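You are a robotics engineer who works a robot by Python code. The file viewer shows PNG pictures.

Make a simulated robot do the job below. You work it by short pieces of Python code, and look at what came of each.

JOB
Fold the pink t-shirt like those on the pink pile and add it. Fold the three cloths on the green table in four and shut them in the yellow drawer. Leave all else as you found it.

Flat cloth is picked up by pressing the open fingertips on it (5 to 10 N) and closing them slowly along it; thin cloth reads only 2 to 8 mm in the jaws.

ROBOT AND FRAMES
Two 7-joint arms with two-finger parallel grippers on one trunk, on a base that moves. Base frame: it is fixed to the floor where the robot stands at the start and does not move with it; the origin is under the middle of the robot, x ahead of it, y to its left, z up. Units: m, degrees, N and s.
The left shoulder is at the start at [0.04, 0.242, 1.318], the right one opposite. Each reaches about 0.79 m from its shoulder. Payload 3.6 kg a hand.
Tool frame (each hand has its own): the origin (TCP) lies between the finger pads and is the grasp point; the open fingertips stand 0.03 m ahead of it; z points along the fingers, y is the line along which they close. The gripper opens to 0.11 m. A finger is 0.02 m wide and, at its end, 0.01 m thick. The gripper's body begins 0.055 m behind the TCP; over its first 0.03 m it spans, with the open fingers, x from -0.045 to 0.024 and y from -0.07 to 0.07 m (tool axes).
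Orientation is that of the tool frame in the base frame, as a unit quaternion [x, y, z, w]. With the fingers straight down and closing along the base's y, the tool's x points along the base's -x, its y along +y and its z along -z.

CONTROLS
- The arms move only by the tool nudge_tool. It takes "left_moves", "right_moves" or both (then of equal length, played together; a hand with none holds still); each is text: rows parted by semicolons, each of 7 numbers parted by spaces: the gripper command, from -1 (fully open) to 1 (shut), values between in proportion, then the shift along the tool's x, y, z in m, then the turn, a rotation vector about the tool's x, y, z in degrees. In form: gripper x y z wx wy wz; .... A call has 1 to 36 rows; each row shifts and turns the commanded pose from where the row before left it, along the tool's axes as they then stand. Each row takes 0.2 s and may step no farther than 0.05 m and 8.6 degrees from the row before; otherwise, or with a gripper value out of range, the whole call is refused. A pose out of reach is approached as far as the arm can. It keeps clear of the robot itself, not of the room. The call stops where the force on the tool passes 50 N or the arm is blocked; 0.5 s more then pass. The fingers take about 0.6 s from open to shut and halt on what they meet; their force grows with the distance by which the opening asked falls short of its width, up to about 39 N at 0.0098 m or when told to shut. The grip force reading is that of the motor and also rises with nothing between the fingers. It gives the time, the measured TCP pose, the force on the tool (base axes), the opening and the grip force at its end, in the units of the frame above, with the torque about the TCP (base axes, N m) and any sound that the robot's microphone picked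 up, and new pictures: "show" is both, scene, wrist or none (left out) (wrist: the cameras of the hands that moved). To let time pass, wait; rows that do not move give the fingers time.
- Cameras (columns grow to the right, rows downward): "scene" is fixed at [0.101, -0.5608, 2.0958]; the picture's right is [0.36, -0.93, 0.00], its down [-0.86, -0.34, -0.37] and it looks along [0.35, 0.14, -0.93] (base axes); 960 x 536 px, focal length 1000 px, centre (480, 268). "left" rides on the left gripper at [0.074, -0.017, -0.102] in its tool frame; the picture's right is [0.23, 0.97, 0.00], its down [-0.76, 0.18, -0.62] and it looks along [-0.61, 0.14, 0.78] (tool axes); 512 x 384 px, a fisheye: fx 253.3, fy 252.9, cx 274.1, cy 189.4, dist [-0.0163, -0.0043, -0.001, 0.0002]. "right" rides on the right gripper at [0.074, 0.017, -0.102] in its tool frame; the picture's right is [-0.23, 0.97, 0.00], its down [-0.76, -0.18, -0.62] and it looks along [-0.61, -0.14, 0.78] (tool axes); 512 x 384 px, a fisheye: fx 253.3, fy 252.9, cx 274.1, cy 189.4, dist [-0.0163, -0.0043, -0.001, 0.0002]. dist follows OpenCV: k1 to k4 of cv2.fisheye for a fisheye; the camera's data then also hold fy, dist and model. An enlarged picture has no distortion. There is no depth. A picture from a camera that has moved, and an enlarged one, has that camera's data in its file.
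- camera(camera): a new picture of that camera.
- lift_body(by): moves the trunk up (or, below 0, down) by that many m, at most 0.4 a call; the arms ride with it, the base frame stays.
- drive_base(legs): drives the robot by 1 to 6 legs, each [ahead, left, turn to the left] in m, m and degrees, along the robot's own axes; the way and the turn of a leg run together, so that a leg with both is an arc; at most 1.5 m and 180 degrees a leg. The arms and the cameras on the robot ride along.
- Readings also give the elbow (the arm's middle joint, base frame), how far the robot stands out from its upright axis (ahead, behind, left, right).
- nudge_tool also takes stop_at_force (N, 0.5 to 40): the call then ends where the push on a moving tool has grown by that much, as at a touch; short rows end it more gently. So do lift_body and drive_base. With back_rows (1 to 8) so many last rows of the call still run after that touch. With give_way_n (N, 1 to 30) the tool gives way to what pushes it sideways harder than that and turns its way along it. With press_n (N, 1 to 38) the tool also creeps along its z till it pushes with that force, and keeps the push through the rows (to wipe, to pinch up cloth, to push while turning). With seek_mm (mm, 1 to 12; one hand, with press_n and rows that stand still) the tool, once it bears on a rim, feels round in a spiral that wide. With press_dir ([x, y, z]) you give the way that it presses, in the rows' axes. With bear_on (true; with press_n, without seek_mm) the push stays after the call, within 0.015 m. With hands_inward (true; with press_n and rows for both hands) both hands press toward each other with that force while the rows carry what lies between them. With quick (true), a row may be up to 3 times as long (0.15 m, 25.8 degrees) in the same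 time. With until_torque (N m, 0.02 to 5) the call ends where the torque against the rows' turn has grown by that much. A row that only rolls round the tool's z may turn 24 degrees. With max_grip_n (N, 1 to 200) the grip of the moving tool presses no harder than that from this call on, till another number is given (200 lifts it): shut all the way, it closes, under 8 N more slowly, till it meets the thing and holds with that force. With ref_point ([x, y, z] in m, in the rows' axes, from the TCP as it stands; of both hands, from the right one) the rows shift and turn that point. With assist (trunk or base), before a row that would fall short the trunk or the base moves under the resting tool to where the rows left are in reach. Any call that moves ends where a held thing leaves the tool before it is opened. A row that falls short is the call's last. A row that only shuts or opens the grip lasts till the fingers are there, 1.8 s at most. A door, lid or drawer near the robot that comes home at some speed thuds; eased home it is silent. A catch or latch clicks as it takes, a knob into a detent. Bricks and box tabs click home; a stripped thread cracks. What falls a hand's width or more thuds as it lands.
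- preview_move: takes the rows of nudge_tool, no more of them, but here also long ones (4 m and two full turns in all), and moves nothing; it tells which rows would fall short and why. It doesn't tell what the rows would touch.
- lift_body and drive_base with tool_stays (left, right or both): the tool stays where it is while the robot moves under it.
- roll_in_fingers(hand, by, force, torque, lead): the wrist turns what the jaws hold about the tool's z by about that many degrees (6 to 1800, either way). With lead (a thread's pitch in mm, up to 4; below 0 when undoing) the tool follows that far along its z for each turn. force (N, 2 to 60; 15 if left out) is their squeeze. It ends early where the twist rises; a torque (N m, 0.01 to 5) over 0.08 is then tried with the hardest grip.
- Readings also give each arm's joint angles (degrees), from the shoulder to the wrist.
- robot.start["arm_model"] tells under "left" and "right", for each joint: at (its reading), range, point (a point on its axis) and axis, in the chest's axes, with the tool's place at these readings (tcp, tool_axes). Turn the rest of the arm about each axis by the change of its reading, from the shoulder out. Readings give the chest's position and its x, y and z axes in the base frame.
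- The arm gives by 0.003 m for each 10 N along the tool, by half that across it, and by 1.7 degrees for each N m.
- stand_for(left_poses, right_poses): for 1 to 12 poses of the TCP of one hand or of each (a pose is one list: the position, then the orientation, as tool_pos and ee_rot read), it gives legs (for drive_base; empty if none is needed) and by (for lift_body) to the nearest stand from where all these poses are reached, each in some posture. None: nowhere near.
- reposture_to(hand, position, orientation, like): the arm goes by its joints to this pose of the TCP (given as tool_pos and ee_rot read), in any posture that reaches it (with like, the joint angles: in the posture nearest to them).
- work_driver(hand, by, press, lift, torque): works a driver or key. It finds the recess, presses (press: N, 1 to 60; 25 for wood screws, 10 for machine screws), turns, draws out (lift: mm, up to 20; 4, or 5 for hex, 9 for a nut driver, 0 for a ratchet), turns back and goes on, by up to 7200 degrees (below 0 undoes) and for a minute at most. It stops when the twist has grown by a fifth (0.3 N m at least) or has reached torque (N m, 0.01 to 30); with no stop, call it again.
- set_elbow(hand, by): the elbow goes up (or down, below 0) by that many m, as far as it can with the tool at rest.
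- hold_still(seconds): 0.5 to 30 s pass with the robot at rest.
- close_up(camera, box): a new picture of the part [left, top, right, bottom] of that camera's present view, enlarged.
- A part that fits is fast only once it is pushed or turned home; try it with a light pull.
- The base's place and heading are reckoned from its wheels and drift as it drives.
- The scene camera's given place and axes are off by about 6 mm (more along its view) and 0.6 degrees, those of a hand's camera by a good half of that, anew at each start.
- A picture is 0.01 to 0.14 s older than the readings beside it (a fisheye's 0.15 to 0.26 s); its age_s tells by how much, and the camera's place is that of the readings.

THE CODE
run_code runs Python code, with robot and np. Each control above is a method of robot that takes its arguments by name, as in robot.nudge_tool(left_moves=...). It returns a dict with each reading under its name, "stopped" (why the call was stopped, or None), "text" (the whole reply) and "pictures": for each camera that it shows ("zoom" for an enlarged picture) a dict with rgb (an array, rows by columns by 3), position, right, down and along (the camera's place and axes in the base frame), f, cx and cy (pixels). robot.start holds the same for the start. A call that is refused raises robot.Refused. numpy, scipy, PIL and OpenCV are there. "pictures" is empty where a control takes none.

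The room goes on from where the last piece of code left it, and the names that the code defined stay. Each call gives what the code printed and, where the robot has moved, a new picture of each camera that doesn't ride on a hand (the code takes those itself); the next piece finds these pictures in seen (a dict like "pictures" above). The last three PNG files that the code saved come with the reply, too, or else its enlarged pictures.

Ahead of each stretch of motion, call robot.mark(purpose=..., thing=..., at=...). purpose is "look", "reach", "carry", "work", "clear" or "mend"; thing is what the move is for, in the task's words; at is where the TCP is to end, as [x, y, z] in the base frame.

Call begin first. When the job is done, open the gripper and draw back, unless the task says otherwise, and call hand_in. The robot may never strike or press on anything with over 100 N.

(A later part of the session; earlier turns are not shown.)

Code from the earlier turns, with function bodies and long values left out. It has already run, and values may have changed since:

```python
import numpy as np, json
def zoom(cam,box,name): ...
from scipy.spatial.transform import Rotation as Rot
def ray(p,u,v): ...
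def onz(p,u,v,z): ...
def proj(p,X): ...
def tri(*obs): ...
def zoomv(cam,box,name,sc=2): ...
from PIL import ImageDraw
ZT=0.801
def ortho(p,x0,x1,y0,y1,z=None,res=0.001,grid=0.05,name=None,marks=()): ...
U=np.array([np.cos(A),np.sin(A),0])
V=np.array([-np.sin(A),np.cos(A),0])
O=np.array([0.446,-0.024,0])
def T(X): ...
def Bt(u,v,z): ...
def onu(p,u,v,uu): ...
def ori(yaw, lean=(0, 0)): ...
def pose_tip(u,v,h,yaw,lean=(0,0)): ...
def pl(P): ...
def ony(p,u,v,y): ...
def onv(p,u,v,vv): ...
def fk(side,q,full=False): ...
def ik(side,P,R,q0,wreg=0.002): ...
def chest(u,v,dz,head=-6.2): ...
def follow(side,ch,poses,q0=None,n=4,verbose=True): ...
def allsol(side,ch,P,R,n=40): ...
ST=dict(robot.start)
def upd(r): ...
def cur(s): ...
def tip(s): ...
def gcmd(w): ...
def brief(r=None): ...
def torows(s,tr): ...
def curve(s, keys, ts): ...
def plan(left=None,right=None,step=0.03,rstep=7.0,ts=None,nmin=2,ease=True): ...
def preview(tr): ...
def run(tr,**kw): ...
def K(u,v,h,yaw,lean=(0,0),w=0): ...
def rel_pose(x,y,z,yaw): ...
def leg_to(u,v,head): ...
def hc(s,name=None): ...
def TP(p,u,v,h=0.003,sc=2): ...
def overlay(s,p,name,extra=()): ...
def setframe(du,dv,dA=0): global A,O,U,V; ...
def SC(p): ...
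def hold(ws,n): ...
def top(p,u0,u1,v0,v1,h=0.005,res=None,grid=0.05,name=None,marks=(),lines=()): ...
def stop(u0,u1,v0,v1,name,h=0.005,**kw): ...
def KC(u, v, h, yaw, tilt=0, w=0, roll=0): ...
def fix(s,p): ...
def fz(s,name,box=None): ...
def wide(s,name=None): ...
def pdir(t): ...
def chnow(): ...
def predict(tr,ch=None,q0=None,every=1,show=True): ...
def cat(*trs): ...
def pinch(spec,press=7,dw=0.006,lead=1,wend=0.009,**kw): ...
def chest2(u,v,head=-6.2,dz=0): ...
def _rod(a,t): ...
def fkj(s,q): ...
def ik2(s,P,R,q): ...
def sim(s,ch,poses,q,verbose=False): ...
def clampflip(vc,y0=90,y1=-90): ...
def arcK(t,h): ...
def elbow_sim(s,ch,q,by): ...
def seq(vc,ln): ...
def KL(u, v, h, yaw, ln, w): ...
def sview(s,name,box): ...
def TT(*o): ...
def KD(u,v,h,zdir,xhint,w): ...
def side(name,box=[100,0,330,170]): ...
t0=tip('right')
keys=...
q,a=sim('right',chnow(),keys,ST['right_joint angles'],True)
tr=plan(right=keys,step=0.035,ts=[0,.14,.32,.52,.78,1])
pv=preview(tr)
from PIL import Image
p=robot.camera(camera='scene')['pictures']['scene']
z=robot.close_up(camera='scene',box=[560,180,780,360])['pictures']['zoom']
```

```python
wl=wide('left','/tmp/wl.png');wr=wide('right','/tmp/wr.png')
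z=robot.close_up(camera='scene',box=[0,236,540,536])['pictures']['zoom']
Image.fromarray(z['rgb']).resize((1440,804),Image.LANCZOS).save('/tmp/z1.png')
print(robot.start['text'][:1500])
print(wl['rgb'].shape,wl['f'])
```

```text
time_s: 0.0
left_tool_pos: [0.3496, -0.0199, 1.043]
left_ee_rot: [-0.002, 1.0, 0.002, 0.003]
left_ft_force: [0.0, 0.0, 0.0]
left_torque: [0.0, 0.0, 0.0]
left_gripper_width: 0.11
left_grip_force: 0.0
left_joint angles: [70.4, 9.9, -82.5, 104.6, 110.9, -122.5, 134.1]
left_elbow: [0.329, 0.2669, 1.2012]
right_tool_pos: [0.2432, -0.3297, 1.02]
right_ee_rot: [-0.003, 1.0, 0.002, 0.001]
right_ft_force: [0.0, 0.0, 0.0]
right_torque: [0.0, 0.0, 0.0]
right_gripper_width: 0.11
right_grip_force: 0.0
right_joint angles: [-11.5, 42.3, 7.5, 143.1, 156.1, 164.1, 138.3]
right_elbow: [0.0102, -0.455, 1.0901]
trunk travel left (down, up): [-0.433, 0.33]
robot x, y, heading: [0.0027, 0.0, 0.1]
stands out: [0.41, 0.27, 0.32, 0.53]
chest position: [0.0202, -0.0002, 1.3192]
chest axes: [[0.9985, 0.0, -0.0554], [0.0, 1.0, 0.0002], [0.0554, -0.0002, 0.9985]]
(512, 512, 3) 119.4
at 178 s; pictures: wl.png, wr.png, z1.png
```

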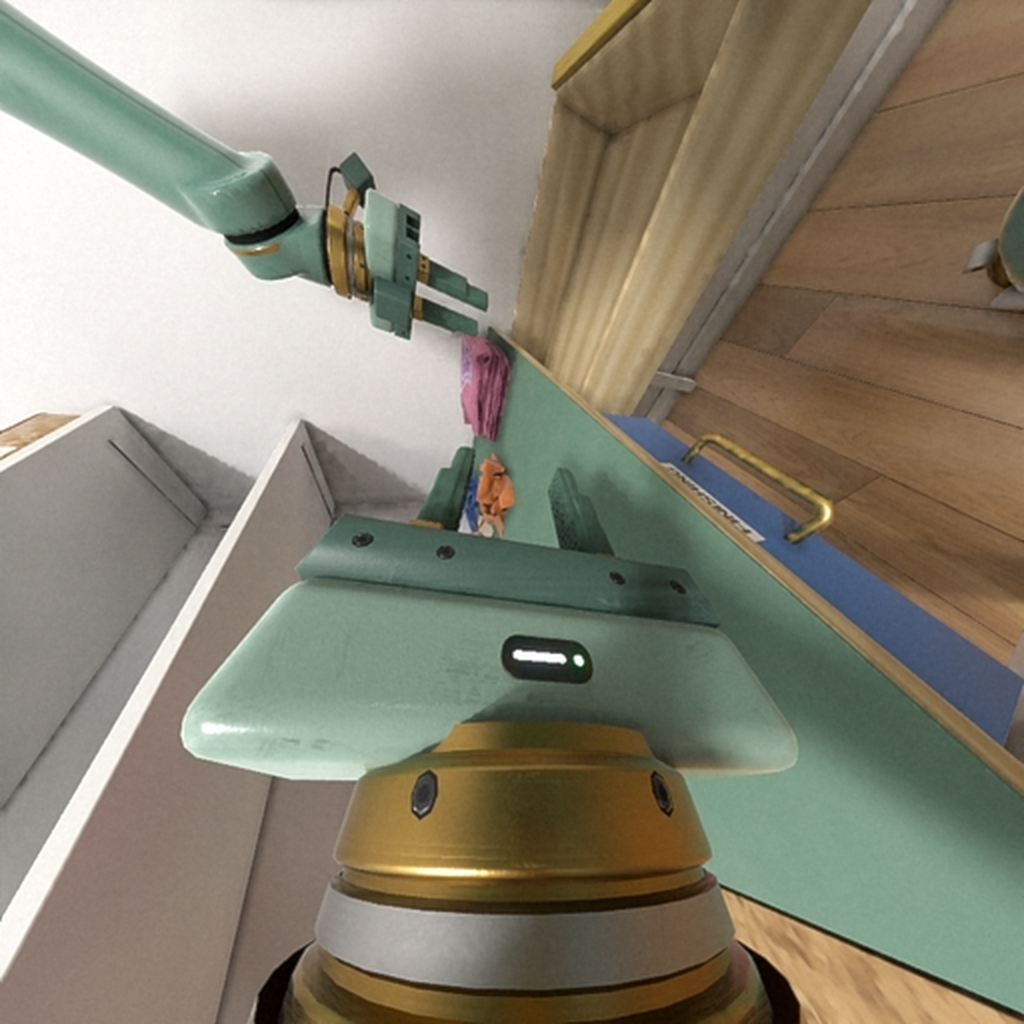

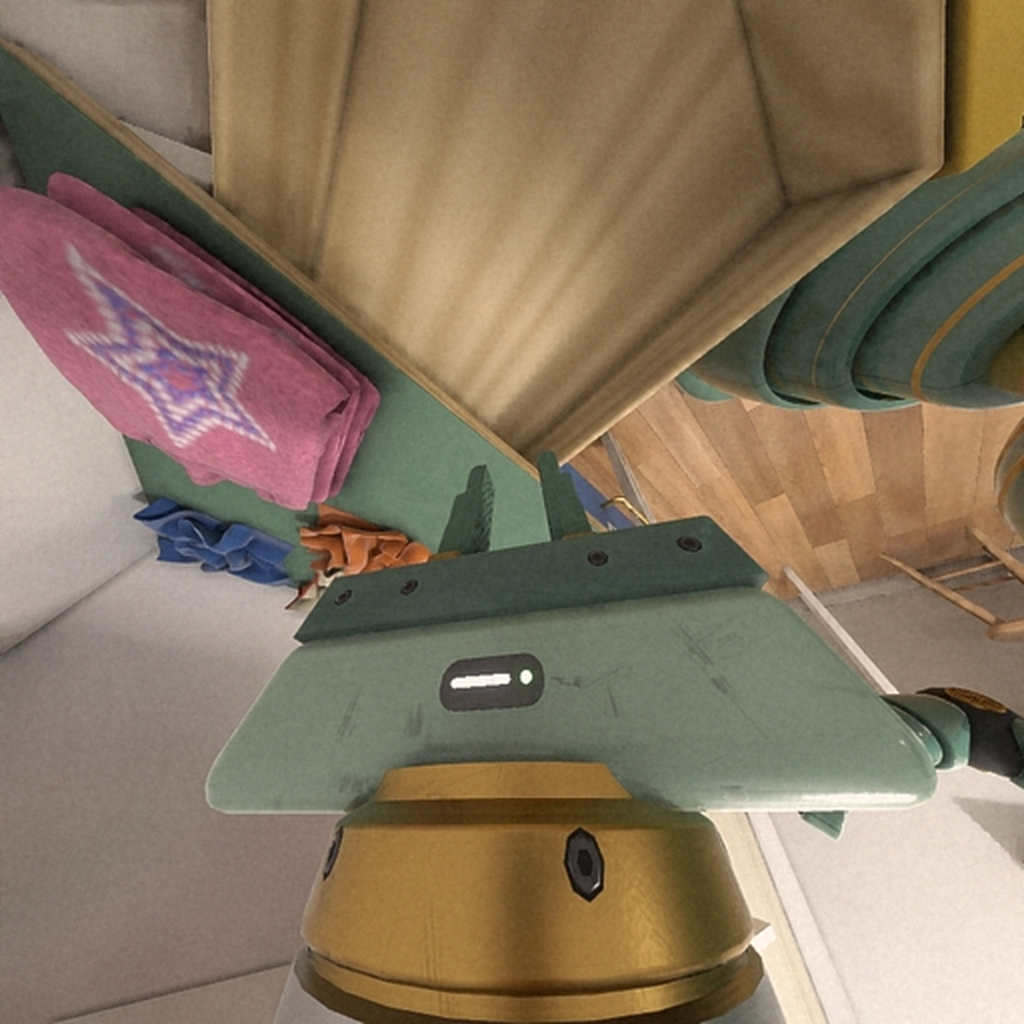

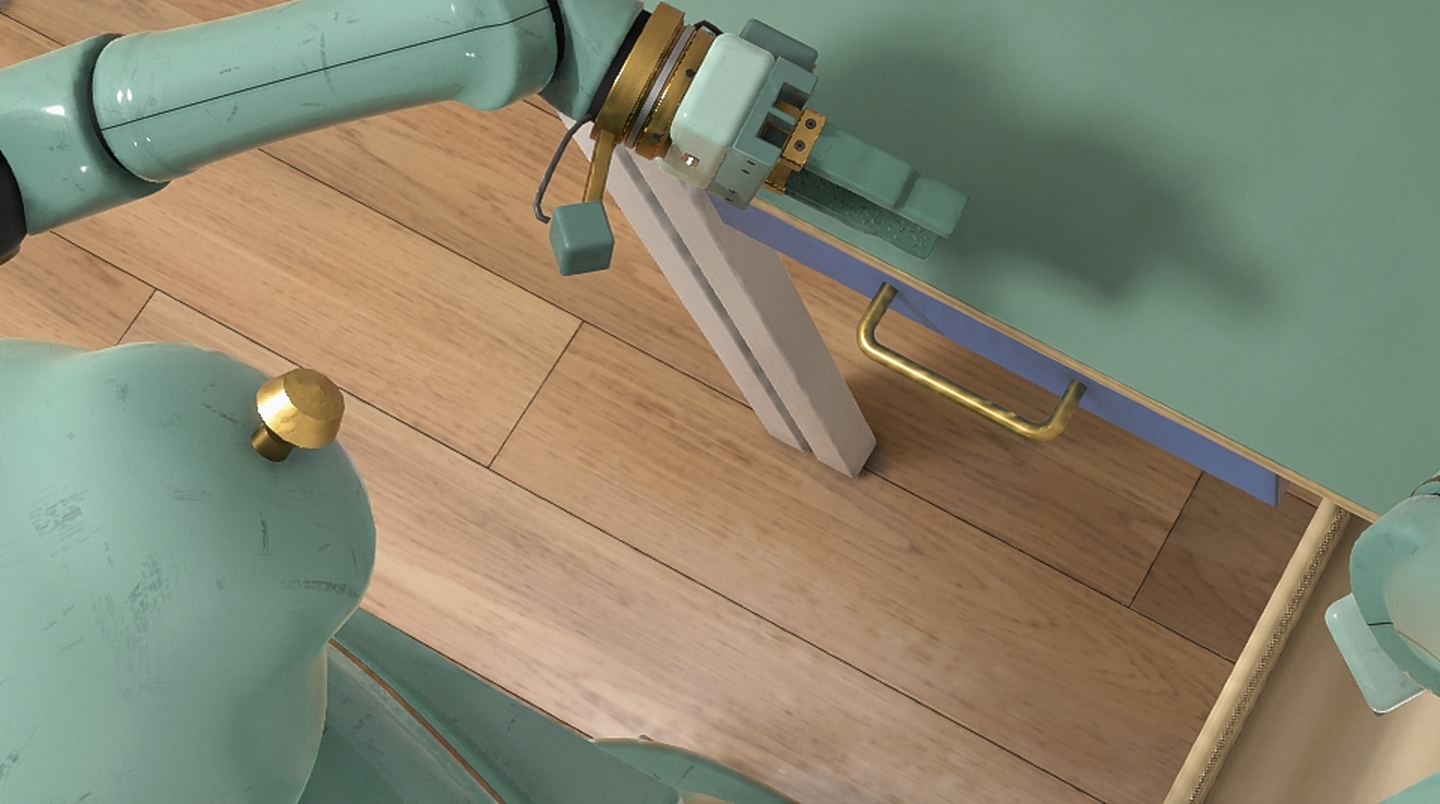

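```python
def rayT(p,x,y,sc=2):
    o,d=ray(p,x/sc,y/sc);o=np.array([(o-O)@U,(o-O)@V,o[2]-ZT]);return o,np.array([d@U,d@V,d[2]])
def onT(p,x,y,ax,val,sc=2):
    o,d=rayT(p,x,y,sc);return (o+d*(val-o[ax])/d[ax]).round(3)
for hh in(-0.035,-0.045):
    print('top h',hh,'L inner',onT(wr,530,460,2,hh),onT(wr,930,168,2,hh),'R',onT(wr,213,190,2,hh),onT(wr,210,10,2,hh))
for hh in(-0.12,-0.13,-0.14,-0.15):
    print('floor',hh,onT(wr,790,205,2,hh),onT(wr,742,5,2,hh),onT(wr,322,260,2,hh),onT(wr,353,10,2,hh),'wl',onT(wl,608,135,2,hh))
print(onT(wl,556,92,2,-0.035),onT(wl,556,92,2,-0.045))
ax=T([*ST['robot x, y, heading'][:2],0])[:2];print(ax)
for x,y in[(700,400),(790,408),(880,410),(950,405),(1010,405)]:
    o,d=rayT(wr,x,y);t=((ax-o[:2])@d[:2])/(d[:2]@d[:2]);q=o+t*d;print((x,y),q.round(3),'r',np.linalg.norm(q[:2]-ax).round(3),(q[:2]-ax).round(3))
```

```text
top h -0.035 L inner [ 0.005 -0.481 -0.035] [-0.297 -0.456 -0.035] R [ 0.005 -0.788 -0.035] [-0.07  -0.787 -0.035]
top h -0.045 L inner [ 0.009 -0.476 -0.045] [-0.304 -0.45  -0.045] R [ 0.01  -0.796 -0.045] [-0.068 -0.795 -0.045]
floor -0.12 [-0.285 -0.465 -0.12 ] [-0.284 -0.584 -0.12 ] [ 0.026 -0.765 -0.12 ] [-0.12  -0.776 -0.12 ] wl [-0.276 -0.752 -0.12 ]
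floor -0.13 [-0.29  -0.461 -0.13 ] [-0.289 -0.584 -0.13 ] [ 0.03 -0.77 -0.13] [-0.12  -0.781 -0.13 ] wl [-0.282 -0.771 -0.13 ]
floor -0.14 [-0.295 -0.458 -0.14 ] [-0.294 -0.584 -0.14 ] [ 0.034 -0.775 -0.14 ] [-0.12  -0.787 -0.14 ] wl [-0.288 -0.79  -0.14 ]
floor -0.15 [-0.3   -0.454 -0.15 ] [-0.299 -0.584 -0.15 ] [ 0.039 -0.781 -0.15 ] [-0.12  -0.792 -0.15 ] wl [-0.294 -0.809 -0.15 ]
[-0.293 -0.787 -0.035] [-0.302 -0.815 -0.045]
[-0.43  -0.203]
(700, 400) [-0.225 -0.152 -0.404] r 0.211 [0.205 0.051]
(790, 408) [-0.293 -0.148 -0.237] r 0.148 [0.137 0.055]
(880, 410) [-0.333 -0.155 -0.143] r 0.108 [0.097 0.048]
(950, 405) [-0.358 -0.162 -0.1  ] r 0.083 [0.072 0.041]
(1010, 405) [-0.37  -0.167 -0.067] r 0.07 [0.06  0.036]
at 178 s; pictures: none, as the robot has not moved
```

```python
def rel(pose,frm,to):
    # pose given for the stand `frm`=(u,v,head base deg); returns where it is when the robot stands at `to`
    a=Bt(frm[0],frm[1],0);b=Bt(to[0],to[1],0);Rz=Rot.from_euler('z',to[2]-frm[2],degrees=True).as_matrix()
    return (Rz@(pose[0]-a)+b,Rz@pose[1],pose[2])
def here():
    x,y,h=ST['robot x, y, heading'];t=np.array([(np.array([x,y,0])-O)@U,(np.array([x,y,0])-O)@V]);return (t[0],t[1],h)
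def ptip(pose): t=T(pose[0]+0.03*pose[1][:,2]);t[2]-=ZT;return t.round(3)
ch=chnow();q=np.array(ST['right_joint angles'])
for by in(-0.1,-0.2,-0.3,-0.35,-0.4):
    q2=elbow_sim('right',ch,q,by);ps=fkj('right',q2)[2]
    print(by,q2.round(0),T(ch[1]@ps[3]+ch[0]))
Pst=(-0.28,-0.23,-26.2);Lst=(-0.40,-0.24,-16.2)
hovL=KC(0.225,-0.492,0.06,-26,30,0.03)
rdyR=KC(0.02,-0.50,0.15,5,25,0.03)
h0=here();print(h0)
kl=rel(hovL,Pst,h0);kr=rel(rdyR,Lst,h0);print(ptip(kl),ptip(kr),'right at P',ptip(rel(rdyR,Lst,Pst)))
print(sim('left',ch,[kl],np.array(ST['left_joint angles']),True))
for by in(0,-0.3,-0.35):
    q2=elbow_sim('right',ch,q,by);print(sim('right',ch,[kr],q2,True))
```

```text
-0.1 [-32. 116.  16. 130.  97. -61.  20.] [-0.238 -0.72   1.277]
-0.2 [-79. 100.  73. 130. 101. -87.  24.] [-0.269 -0.746  1.18 ]
-0.3 [-70. 101.  63. 130. 100. -85.  23.] [-0.267 -0.745  1.189]
-0.35 [-70. 101.  63. 130. 100. -85.  23.] [-0.267 -0.745  1.189]
-0.4 [-70. 101.  63. 130. 100. -85.  23.] [-0.267 -0.745  1.189]
(np.float64(-0.4295008877344347), np.float64(-0.20296592125424975), -5.7)
[ 0.144 -0.272  0.065] [ 0.04  -0.38   0.154] right at P [ 0.097 -0.56   0.154]
left [  70.   -2.  -76.   75.   62. -100.   97.] err 0.000 elbow [-0.081  0.003  1.043] wrist [ 0.034 -0.262  1.057]
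(array([  70.11342377,   -1.62096156,  -76.00927808,   75.3258292 ,   62.26760003, -100.17336258,   97.11479793]), {'step': 7, 'margin': 21, 'err': np.float64(0.0), 'elbv': np.float64(0.003), 'path': 59})
right [-41. 145.  34. 130.  80. -47.  95.] err 0.000 elbow [-0.138 -0.609  1.34 ] wrist [-0.05  -0.405  1.155]
(array([-40.69747379, 145.        ,  34.4063582 , 129.51085608,  79.93847924, -46.84951463,  95.33658733]), {'step': 12, 'margin': 2, 'err': np.float64(0.0), 'elbv': np.float64(-0.622), 'path': 82})
right [-64. 130.  63. 130.  86. -74.  92.] err 0.000 elbow [-0.14  -0.666  1.239] wrist [-0.05  -0.405  1.155]
(array([-63.88910249, 129.82489789,  63.25360986, 129.51111772,  86.44892514, -73.80503797,  91.55254839]), {'step': 11, 'margin': 2, 'err': np.float64(0.0), 'elbv': np.float64(-0.739), 'path': 68})
right [-64. 130.  63. 130.  86. -74.  92.] err 0.000 elbow [-0.14  -0.666  1.239] wrist [-0.05  -0.405  1.155]
(array([-63.88910249, 129.82489789,  63.25360986, 129.51111772,  86.44892514, -73.80503797,  91.55254839]), {'step': 11, 'margin': 2, 'err': np.float64(0.0), 'elbv': np.float64(-0.739), 'path': 68})
at 178 s; pictures: none, as the robot has not moved
```

```python
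c,C=chnow();q0=np.array(ST['right_joint angles'])
def solve(s,ch,pose,qg):
    c,C=ch;q=np.array(qg,float)
    for _ in range(6): q,e,ps=ik2(s,C.T@(pose[0]-c),C.T@pose[1],q)
    return q,e
def jpath(s,ch,q0,q1,n=8):
    c,C=ch
    for t in np.linspace(0,1,n+1):
        P,R,ps,J=fkj(s,q0+(q1-q0)*t)
        print('%.2f'%t,'tip',ptip((C@P+c,C@R)),'wrist',T(C@ps[5]+c),'elb',T(C@ps[3]+c))
rdyR=KC(0.03,-0.50,0.17,5,25,0.03);kr=rel(rdyR,Lst,h0);print(ptip(kr))
for g in([75,45,-85,125,100,-95,90],[75,60,-85,125,100,-80,90]):
    q1,e=solve('right',(c,C),kr,g);print(q1.round(0),e);jpath('right',(c,C),q0,q1)
```

```text
[ 0.049 -0.378  0.174]
[  87.   52.  -79.  128.   95. -100.   90.] 3.1421943590845887e-06
0.00 tip [-0.045 -0.539  0.099] wrist [-0.073 -0.542  1.119] elb [-0.179 -0.618  1.377]
0.12 tip [-0.043 -0.602  0.128] wrist [-0.09  -0.594  1.144] elb [-0.248 -0.671  1.374]
0.25 tip [-0.054 -0.634  0.132] wrist [-0.109 -0.627  1.146] elb [-0.306 -0.712  1.34 ]
0.38 tip [-0.059 -0.631  0.12 ] wrist [-0.118 -0.637  1.133] elb [-0.341 -0.741  1.285]
0.50 tip [-0.049 -0.6    0.104] wrist [-0.11  -0.624  1.115] elb [-0.344 -0.756  1.222]
0.62 tip [-0.028 -0.548  0.098] wrist [-0.088 -0.589  1.107] elb [-0.317 -0.755  1.166]
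0.75 tip [-0.001 -0.488  0.108] wrist [-0.062 -0.536  1.115] elb [-0.266 -0.74   1.13 ]
0.88 tip [ 0.026 -0.429  0.135] wrist [-0.043 -0.472  1.14 ] elb [-0.204 -0.712  1.123]
1.00 tip [ 0.049 -0.378  0.174] wrist [-0.04  -0.403  1.175] elb [-0.143 -0.672  1.147]
[ 90.  52. -82. 128.  94. -97.  90.] 1.2386267585267757e-05
0.00 tip [-0.045 -0.539  0.099] wrist [-0.073 -0.542  1.119] elb [-0.179 -0.618  1.377]
0.12 tip [-0.043 -0.604  0.129] wrist [-0.091 -0.595  1.144] elb [-0.25  -0.671  1.374]
0.25 tip [-0.054 -0.635  0.133] wrist [-0.111 -0.629  1.147] elb [-0.309 -0.713  1.341]
0.38 tip [-0.059 -0.632  0.12 ] wrist [-0.119 -0.639  1.132] elb [-0.343 -0.741  1.285]
0.50 tip [-0.049 -0.599  0.104] wrist [-0.111 -0.625  1.115] elb [-0.346 -0.756  1.222]
0.62 tip [-0.027 -0.546  0.099] wrist [-0.088 -0.589  1.106] elb [-0.318 -0.755  1.167]
0.75 tip [ 0.    -0.484  0.109] wrist [-0.062 -0.535  1.115] elb [-0.265 -0.74   1.133]
0.88 tip [ 0.026 -0.426  0.135] wrist [-0.043 -0.471  1.14 ] elb [-0.202 -0.712  1.129]
1.00 tip [ 0.049 -0.378  0.174] wrist [-0.04  -0.403  1.175] elb [-0.142 -0.673  1.157]
at 178 s; pictures: none, as the robot has not moved
```

```python
def repo(s,pose,like):
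    r=upd(robot.reposture_to(hand=s,position=[float(x) for x in pose[0]],orientation=[float(x) for x in Rot.from_matrix(pose[1]).as_quat()],like=[float(x) for x in like]));return r
def mark(p,thing,pose): robot.mark(purpose=p,thing=thing,at=[float(x) for x in (pose[0] if isinstance(pose,tuple) else pose)])
kr=KC(0.04,-0.47,0.165,12,25,0.03)
q1,e=solve('right',chnow(),kr,[75,40,-80,125,100,-100,85]);print(q1.round(0),e);jpath('right',chnow(),q0,q1,6)
mark('reach','orange cloth',kr)
r=repo('right',kr,q1);brief(r)
if not r['stopped']:
    kl=rel(hovL,Pst,here())
    tr=plan(left=[kl]);pv=preview(tr)
```

```text
[ 78.  67. -69. 128.  95. -95.  77.] 2.0648838284469556e-07
0.00 tip [-0.045 -0.539  0.099] wrist [-0.073 -0.542  1.119] elb [-0.179 -0.618  1.377]
0.17 tip [-0.042 -0.613  0.136] wrist [-0.093 -0.6    1.151] elb [-0.261 -0.677  1.373]
0.33 tip [-0.052 -0.645  0.142] wrist [-0.112 -0.633  1.154] elb [-0.325 -0.721  1.329]
0.50 tip [-0.049 -0.634  0.129] wrist [-0.115 -0.636  1.14 ] elb [-0.352 -0.748  1.261]
0.67 tip [-0.026 -0.59   0.12 ] wrist [-0.095 -0.609  1.129] elb [-0.336 -0.757  1.194]
0.83 tip [ 0.011 -0.53   0.132] wrist [-0.065 -0.557  1.138] elb [-0.283 -0.747  1.149]
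1.00 tip [ 0.049 -0.468  0.169] wrist [-0.042 -0.487  1.17 ] elb [-0.212 -0.72   1.142]
left tip [ 0.   -0.25  0.14] w 0.051 gf 0.0 F [-0.7, -0.4, -0.3] q [38.2, 29.2, -47.7, 111.4, 97.7, -54.9, 61.9] elb [-0.201  0.173  0.95 ]
right tip [ 0.05  -0.467  0.169] w 0.0297 gf 0.1 F [-0.1, -0.3, 0.5] q [76.5, 66.5, -68.0, 127.8, 94.8, -95.6, 77.2] elb [-0.211 -0.719  1.14 ]
t 181.4 base [0.0023, -0.187, -5.7] chest [0.0551, -0.1929, 1.1883]
every row is in reach
at 181 s; pictures: scene
```

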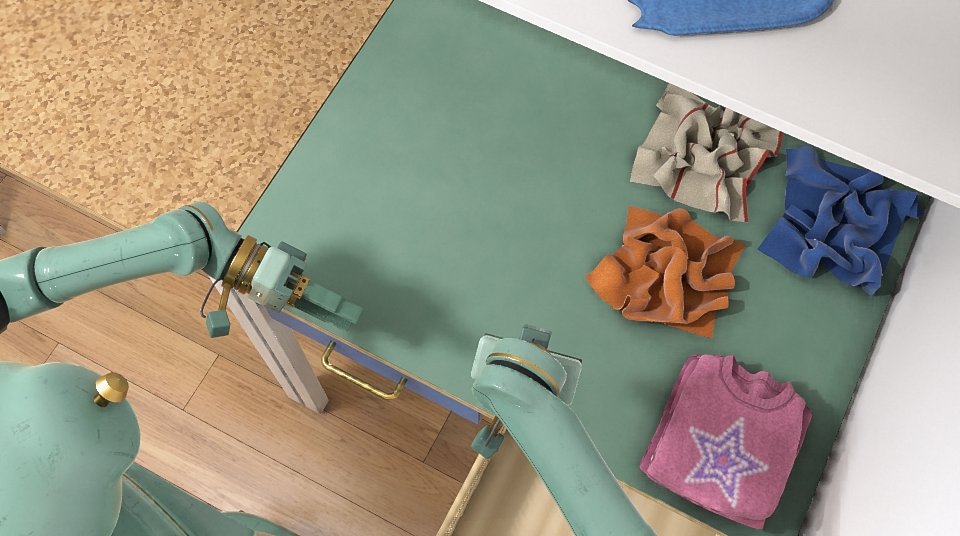

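```python
ch=chnow();q=np.array(ST['right_joint angles'])
for by in(-0.1,-0.14,-0.18):
    q2=elbow_sim('right',ch,q,by);ps=fkj('right',q2)[2];E=ch[1]@ps[3]+ch[0]
    print(by,q2.round(0),T(E),'at P',T(rel((E,np.eye(3),0),here(),Pst)[0]))
```

```text
-0.1 [  46.   53.  -30.  128.  100. -123.   80.] [-0.211 -0.683  1.043] at P [-0.244 -0.756  1.043]
-0.14 [  40.   43.  -19.  128.  103. -138.   84.] [-0.209 -0.651  1.001] at P [-0.23  -0.727  1.001]
-0.18 [  36.   32.  -10.  128.  112. -159.   92.] [-0.205 -0.605  0.963] at P [-0.211 -0.686  0.963]
at 181 s; pictures: none, as the robot has not moved
```

```python
mark('reach','orange cloth',hovL)
r=upd(robot.set_elbow(hand='right',by=-0.11));brief(r)
E=np.array(ST['right_elbow']);eP=T(rel((E,np.eye(3),0),here(),Pst)[0]);print('elbow at P',eP)
if eP[1]>-0.775:
    r=run(plan(left=[rel(hovL,Pst,here())]))
    if not r['stopped']:
        r=upd(robot.drive_base(legs=[leg_to(*Pst)]));brief(r)
        ps=sview('left','/tmp/s1.png',[520,200,720,340]);pl=fz('left','/tmp/h1.png')
```

```text
left tip [ 0.   -0.25  0.14] w 0.051 gf 0.1 F [-0.8, -0.4, -0.5] q [38.2, 29.2, -47.7, 111.3, 97.8, -54.9, 61.8] elb [-0.202  0.173  0.95 ]
right tip [ 0.049 -0.468  0.169] w 0.0297 gf 0.1 F [-0.1, -0.2, 0.6] q [43.2, 49.8, -25.5, 127.9, 100.2, -127.0, 80.7] elb [-0.212 -0.674  1.028]
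t 182.9 base [0.0023, -0.187, -5.8] chest [0.0549, -0.1928, 1.1887]
elbow at P [-0.24  -0.748  1.028]
left tip [ 0.233 -0.503  0.065] w 0.0302 gf 0.0 F [-0.4, 0.0, -0.3] q [69.8, -1.6, -75.8, 75.3, 61.9, -99.8, 96.6] elb [ 0.122 -0.163  1.043]
right tip [ 0.074 -0.65   0.169] w 0.0297 gf 0.0 F [-0.2, -0.1, 0.9] q [43.3, 49.9, -25.7, 128.0, 100.1, -127.0, 80.8] elb [-0.243 -0.749  1.028]
t 188.3 base [0.1536, -0.2297, -26.8] chest [0.1978, -0.2559, 1.1886]
at 188 s; pictures: scene, s1.png, h1.png
```

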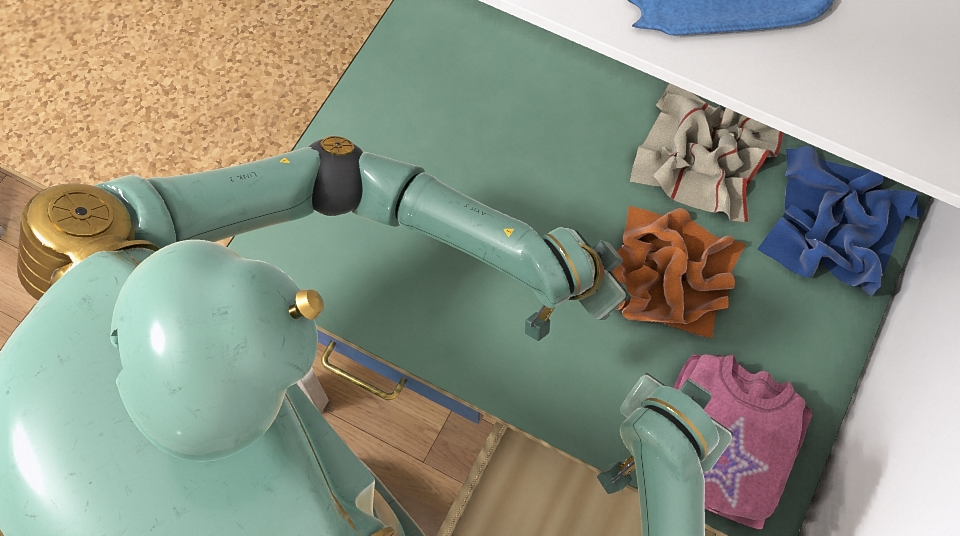

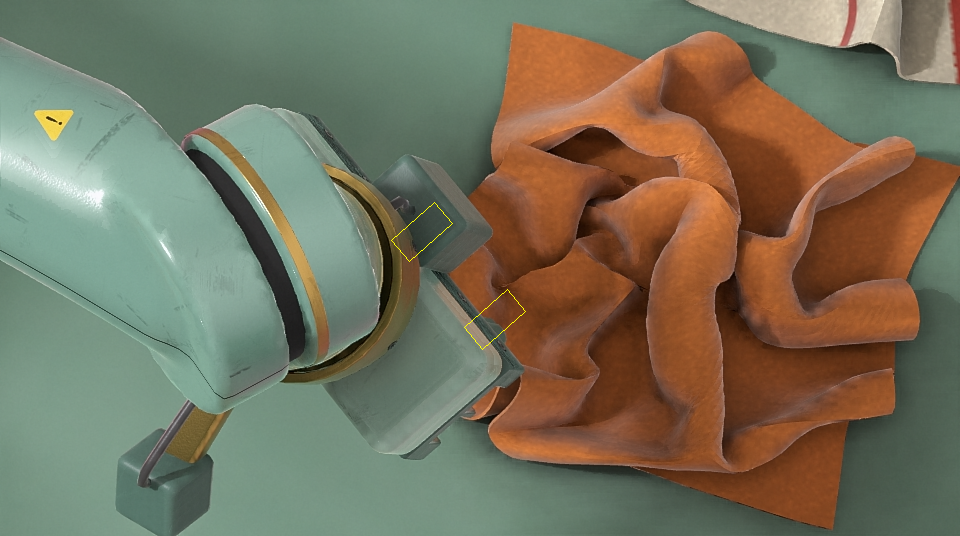

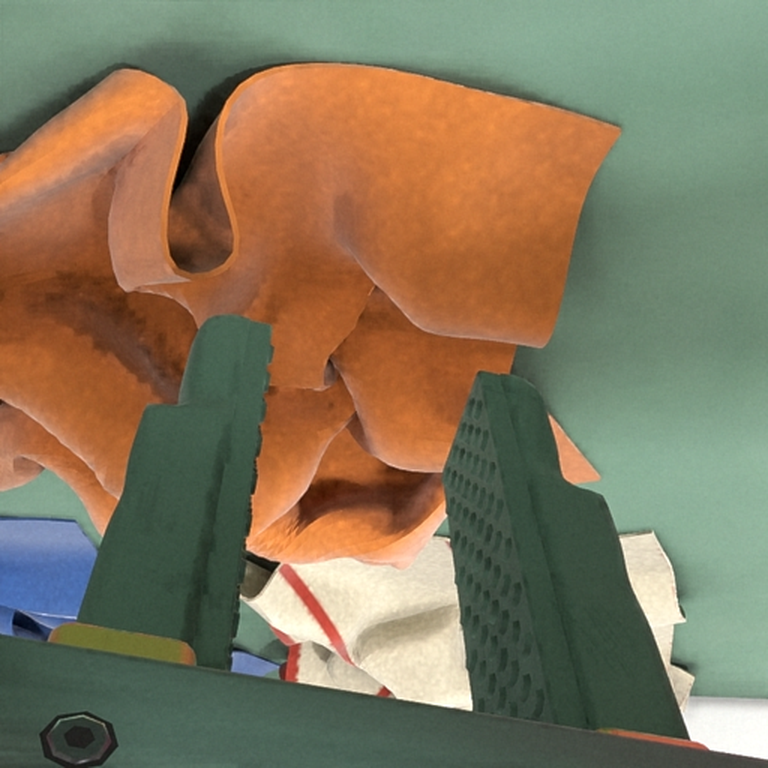

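```python
zs=SC(z0) if False else None
zsc=ps  # scene zoom just taken
print('hand NL',TP(pl,620,128,0.002,1.5),'FL',TP(pl,600,481,0.002,1.5),'near edge',TP(pl,470,88,0.003,1.5),TP(pl,330,63,0.004,1.5),'left edge',TP(pl,578,205,0.005,1.5))
print('scene FL',TP(ps,513,24,0.002,1),'NR',TP(ps,833,528,0.002,1))
zz=SC(robot.close_up(camera='scene',box=[560,180,780,360])['pictures']['zoom'])
print('scene NL',TP(zz,226,288,0.002,1),'FL',TP(zz,357,78,0.002,1))
```

```text
hand NL [ 0.246 -0.466] FL [ 0.379 -0.476] near edge [ 0.233 -0.491] [ 0.223 -0.513] left edge [ 0.261 -0.474]
scene FL [ 0.361 -0.475] NR [ 0.233 -0.657]
scene NL [ 0.234 -0.466] FL [ 0.361 -0.475]
at 188 s; pictures: 268_zoom.png
```

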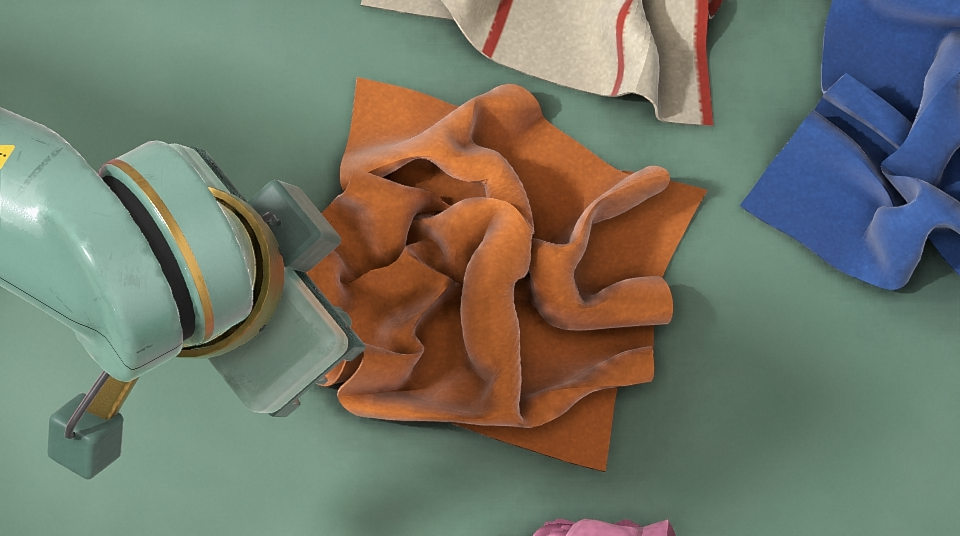

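```python
setframe(0.007,0.0)
k=KC(0.232,-0.493,0.014,-26,30,0.03);mark('reach','orange cloth',k)
r=run(plan(left=[k],step=0.02));brief(r)
pl2=fz('left','/tmp/h1.png')
def fmark(s,p,name,h=0.002,sc=1.5):
    # marks where the two fingertips' lower corners would land straight below
    P,R=cur(s);w=ST[s+'_gripper_width'];I=Image.fromarray(p['rgb']).resize((int(512*sc),)*2,Image.LANCZOS);d=ImageDraw.Draw(I)
    for sg in(-1,1):
        q=[P+R@np.array([x,sg*y,0.03]) for x,y in((.01,w/2),(-.01,w/2),(-.01,w/2+.01),(.01,w/2+.01),(.01,w/2))]
        d.line([tuple(sc*proj(p,x)) for x in q],fill=(255,255,0))
        d.line([tuple(sc*proj(p,np.r_[x[:2],ZT+h])) for x in q],fill=(0,255,255))
    I.save(name)
fmark('left',pl2,'/tmp/h1.png')
```

```text
left tip [ 0.24  -0.497  0.019] w 0.0302 gf 0.1 F [-0.5, -0.2, -0.3] q [66.8, -1.9, -77.6, 68.7, 55.9, -90.9, 92.4] elb [ 0.106 -0.162  1.028]
right tip [ 0.068 -0.65   0.169] w 0.0297 gf 0.0 F [0.1, -0.1, 0.6] q [43.4, 49.9, -25.7, 128.0, 100.1, -127.0, 80.9] elb [-0.25  -0.749  1.028]
t 189.4 base [0.1536, -0.2297, -26.8] chest [0.1982, -0.2563, 1.1885]
at 189 s; pictures: scene, h1.png
```

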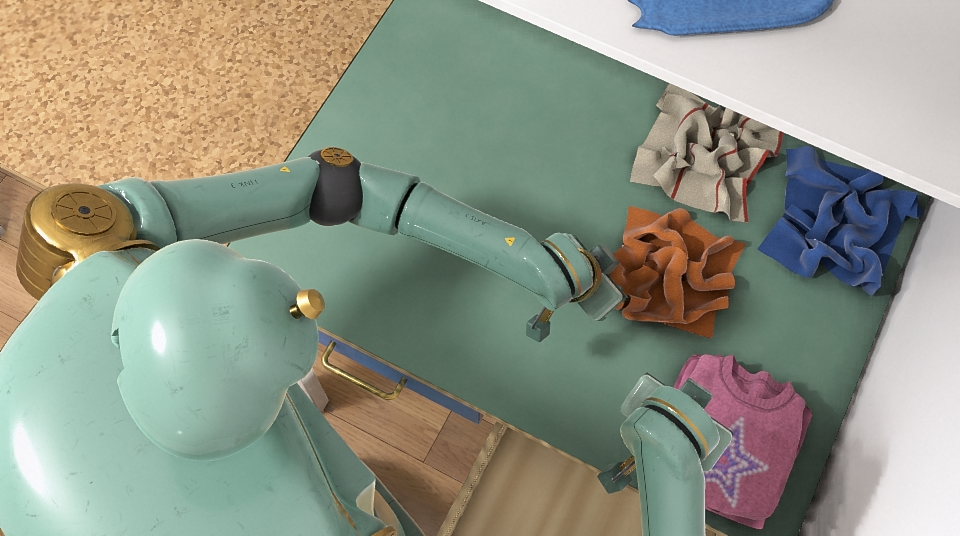

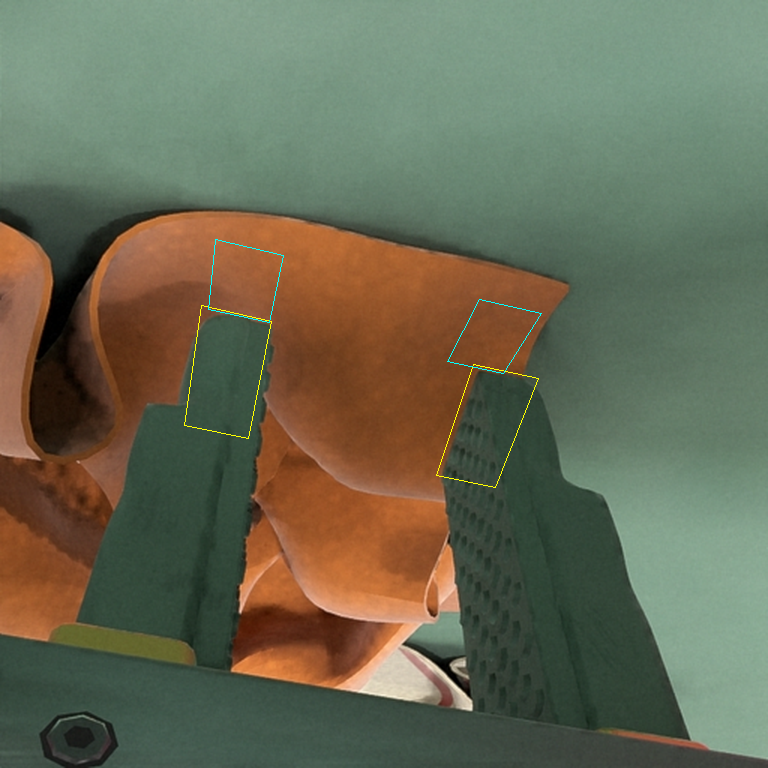

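```python
k=KC(0.232,-0.493,0.005,-26,30,0.03);mark('reach','orange cloth',k)
r=run(plan(left=[k],nmin=1,ease=False))
r=run(hold({'left':0.03},3),press_n=7,press_dir=pdir(30));print(tip('left'),ST['left_ft_force'])
r=pinch({'left':0},press=7,press_dir=pdir(30));brief(r)
pl2=fz('left','/tmp/h1.png')
```

```text
[ 0.24  -0.496  0.008] [0.1, 2.0, 9.5]
left tip [ 0.24  -0.497  0.008] w 0.0025 gf 20.2 F [-0.1, -0.2, 6.2] q [65.8, -2.0, -78.1, 67.7, 54.0, -88.8, 91.2] elb [ 0.103 -0.161  1.024]
right tip [ 0.067 -0.65   0.169] w 0.0297 gf 0.0 F [0.1, -0.2, 0.4] q [43.3, 49.9, -25.7, 128.0, 100.1, -127.0, 80.8] elb [-0.25  -0.749  1.028]
t 202.6 base [0.1536, -0.2297, -26.8] chest [0.1979, -0.2559, 1.1886]
at 203 s; pictures: scene, h1.png
```

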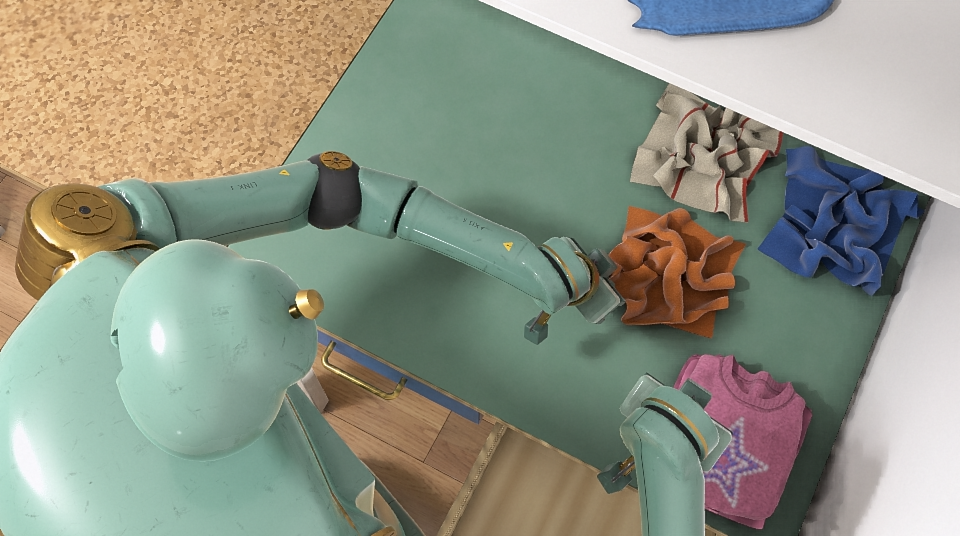

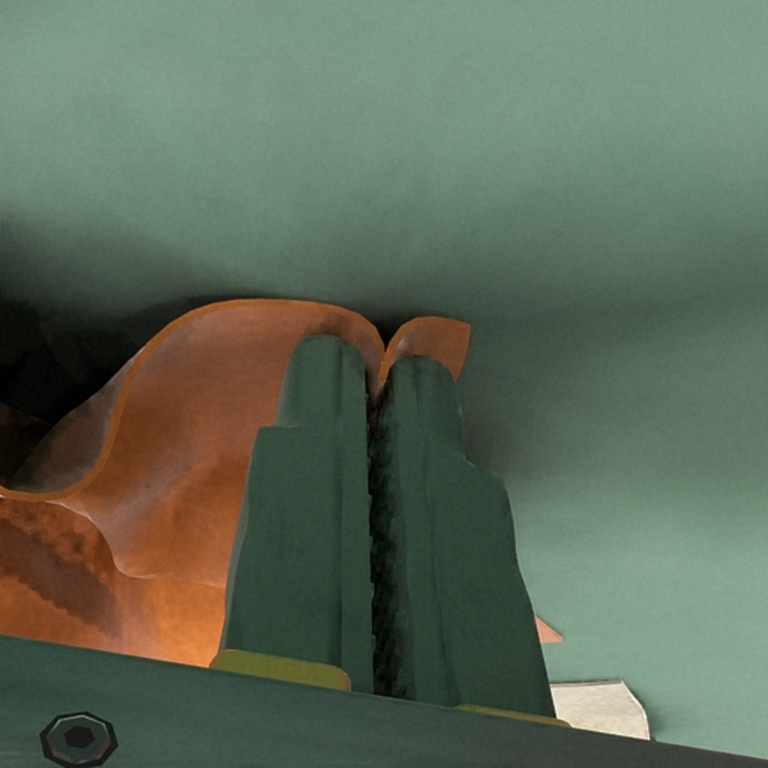

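```python
k1=KC(0.235,-0.47,0.022,-25,30,0);k2=KC(0.25,-0.30,0.022,-18,30,0)
mark('work','orange cloth',rel(k2,here(),Lst))
print(ptip(rel(k2,here(),Lst)))
r=run(plan(left=[k1,k2],ts=[0,.2,1],step=0.025))
if not r['stopped']:
    r=upd(robot.drive_base(legs=[leg_to(*Lst)]))
brief(r)
zz=stop(0.0,0.45,-0.65,-0.15,'/tmp/t1.png',0.003)
pr=wide('right','/tmp/h2.png')
```

```text
[ 0.144 -0.213  0.027]
left tip [ 0.144 -0.215  0.024] w 0.0025 gf 19.8 F [-0.2, -0.5, -0.4] q [59.0, 31.5, -73.3, 106.1, 59.7, -100.6, 103.1] elb [-0.044  0.079  1.015]
right tip [ 0.019 -0.591  0.169] w 0.0297 gf 0.0 F [-0.3, -0.3, 0.6] q [43.2, 49.9, -25.6, 127.9, 100.0, -126.9, 80.8] elb [-0.275 -0.745  1.029]
t 206.6 base [0.0318, -0.2342, -16.5] chest [0.0829, -0.2448, 1.1891]
at 207 s; pictures: scene, t1.png, h2.png
```

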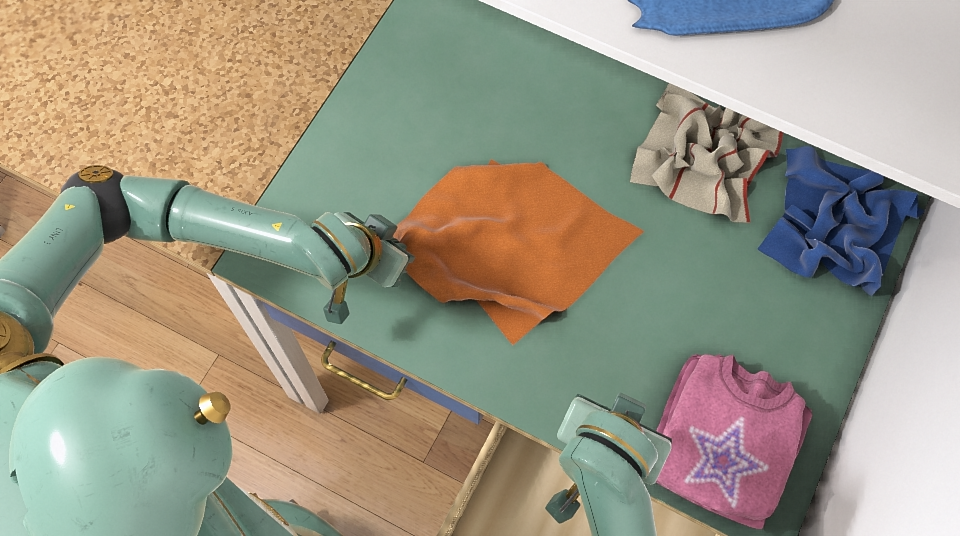

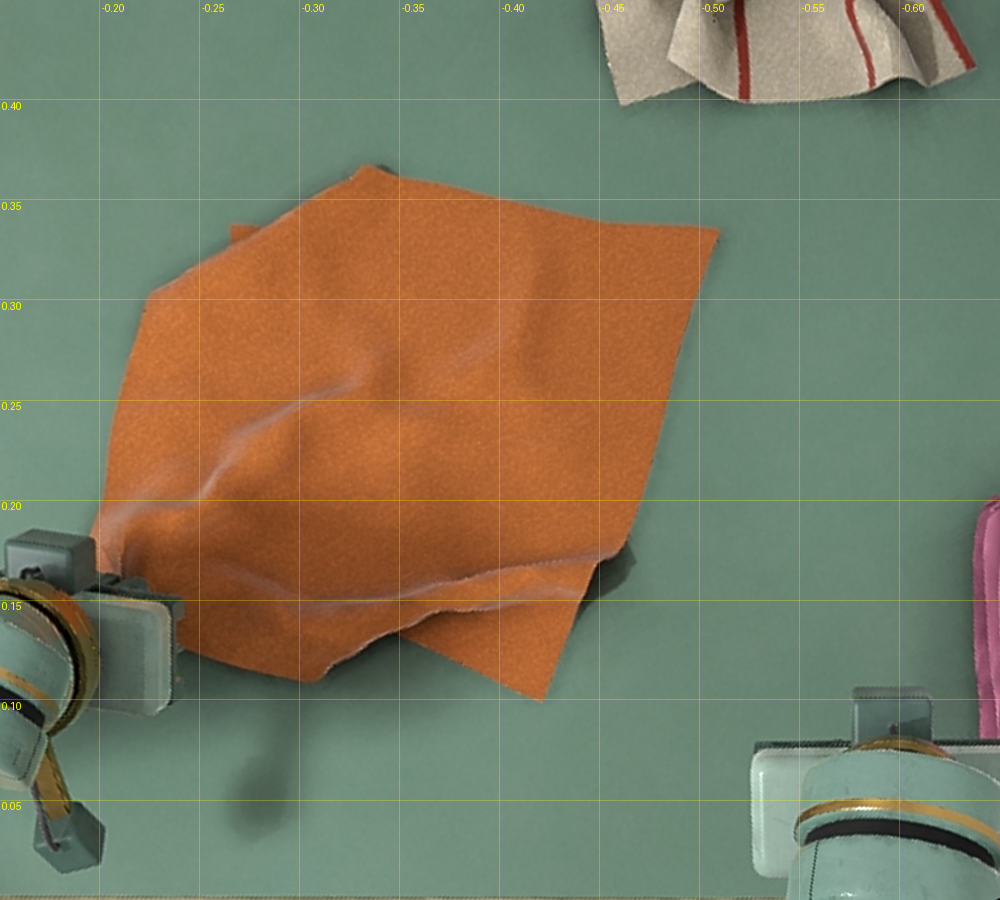

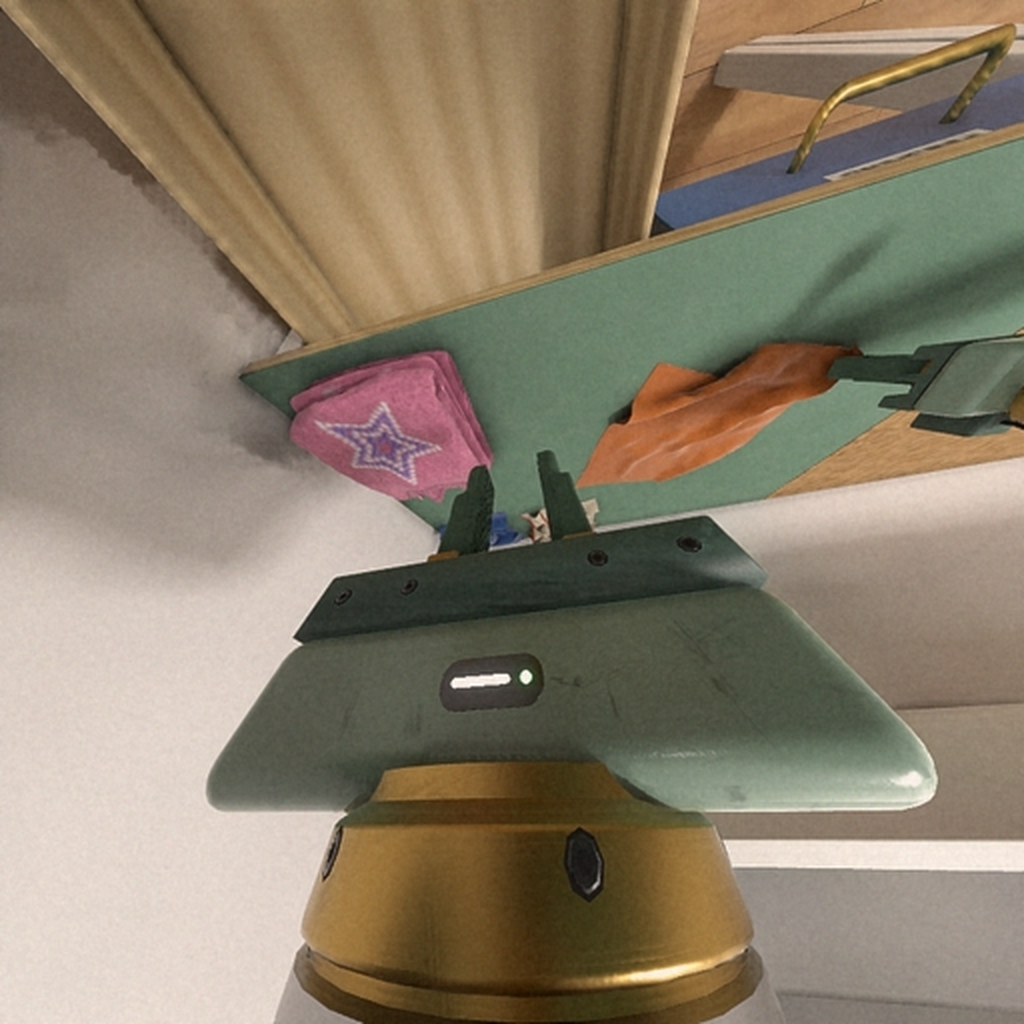

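```python
print('hand sees NR',TP(pr,660,362,0.002),'FR',TP(pr,580,485,0.002))
k1=KC(0.105,-0.42,0.075,-17,30,0.03);k2=KC(0.115,-0.402,0.022,-22,30,0.03)
mark('reach','orange cloth',k2)
tr=plan(right=[k1,k2],ts=[0,.7,1]);predict(tr);pv=preview(tr)
if 'every row is in reach' in pv['text']:
    r=run(tr);brief(r)
    pr2=fz('right','/tmp/h1.png');fmark('right',pr2,'/tmp/h1.png')
```

```text
hand sees NR [ 0.094 -0.418] FR [ 0.334 -0.49 ]
right end q [  49.   12.  -58.   95.   52. -117.  107.] maxerr [0. 0.] elbow v min -0.738 z 0.96..1.02 u max -0.17 end elbow [-0.171 -0.573  0.962] wrist end [ 0.021 -0.364  1.019] z max 1.17
every row is in reach
left tip [ 0.144 -0.214  0.023] w 0.0025 gf 20.2 F [-0.2, -0.1, -0.5] q [58.9, 31.5, -73.3, 106.1, 59.6, -100.5, 103.1] elb [-0.044  0.08   1.015]
right tip [ 0.124 -0.405  0.026] w 0.0297 gf 0.0 F [-0.2, -0.2, 0.8] q [48.8, 12.0, -57.9, 94.9, 52.1, -117.7, 107.0] elb [-0.171 -0.571  0.961]
t 210.1 base [0.0318, -0.2342, -16.5] chest [0.0837, -0.245, 1.1893]
at 210 s; pictures: scene, h1.png
```

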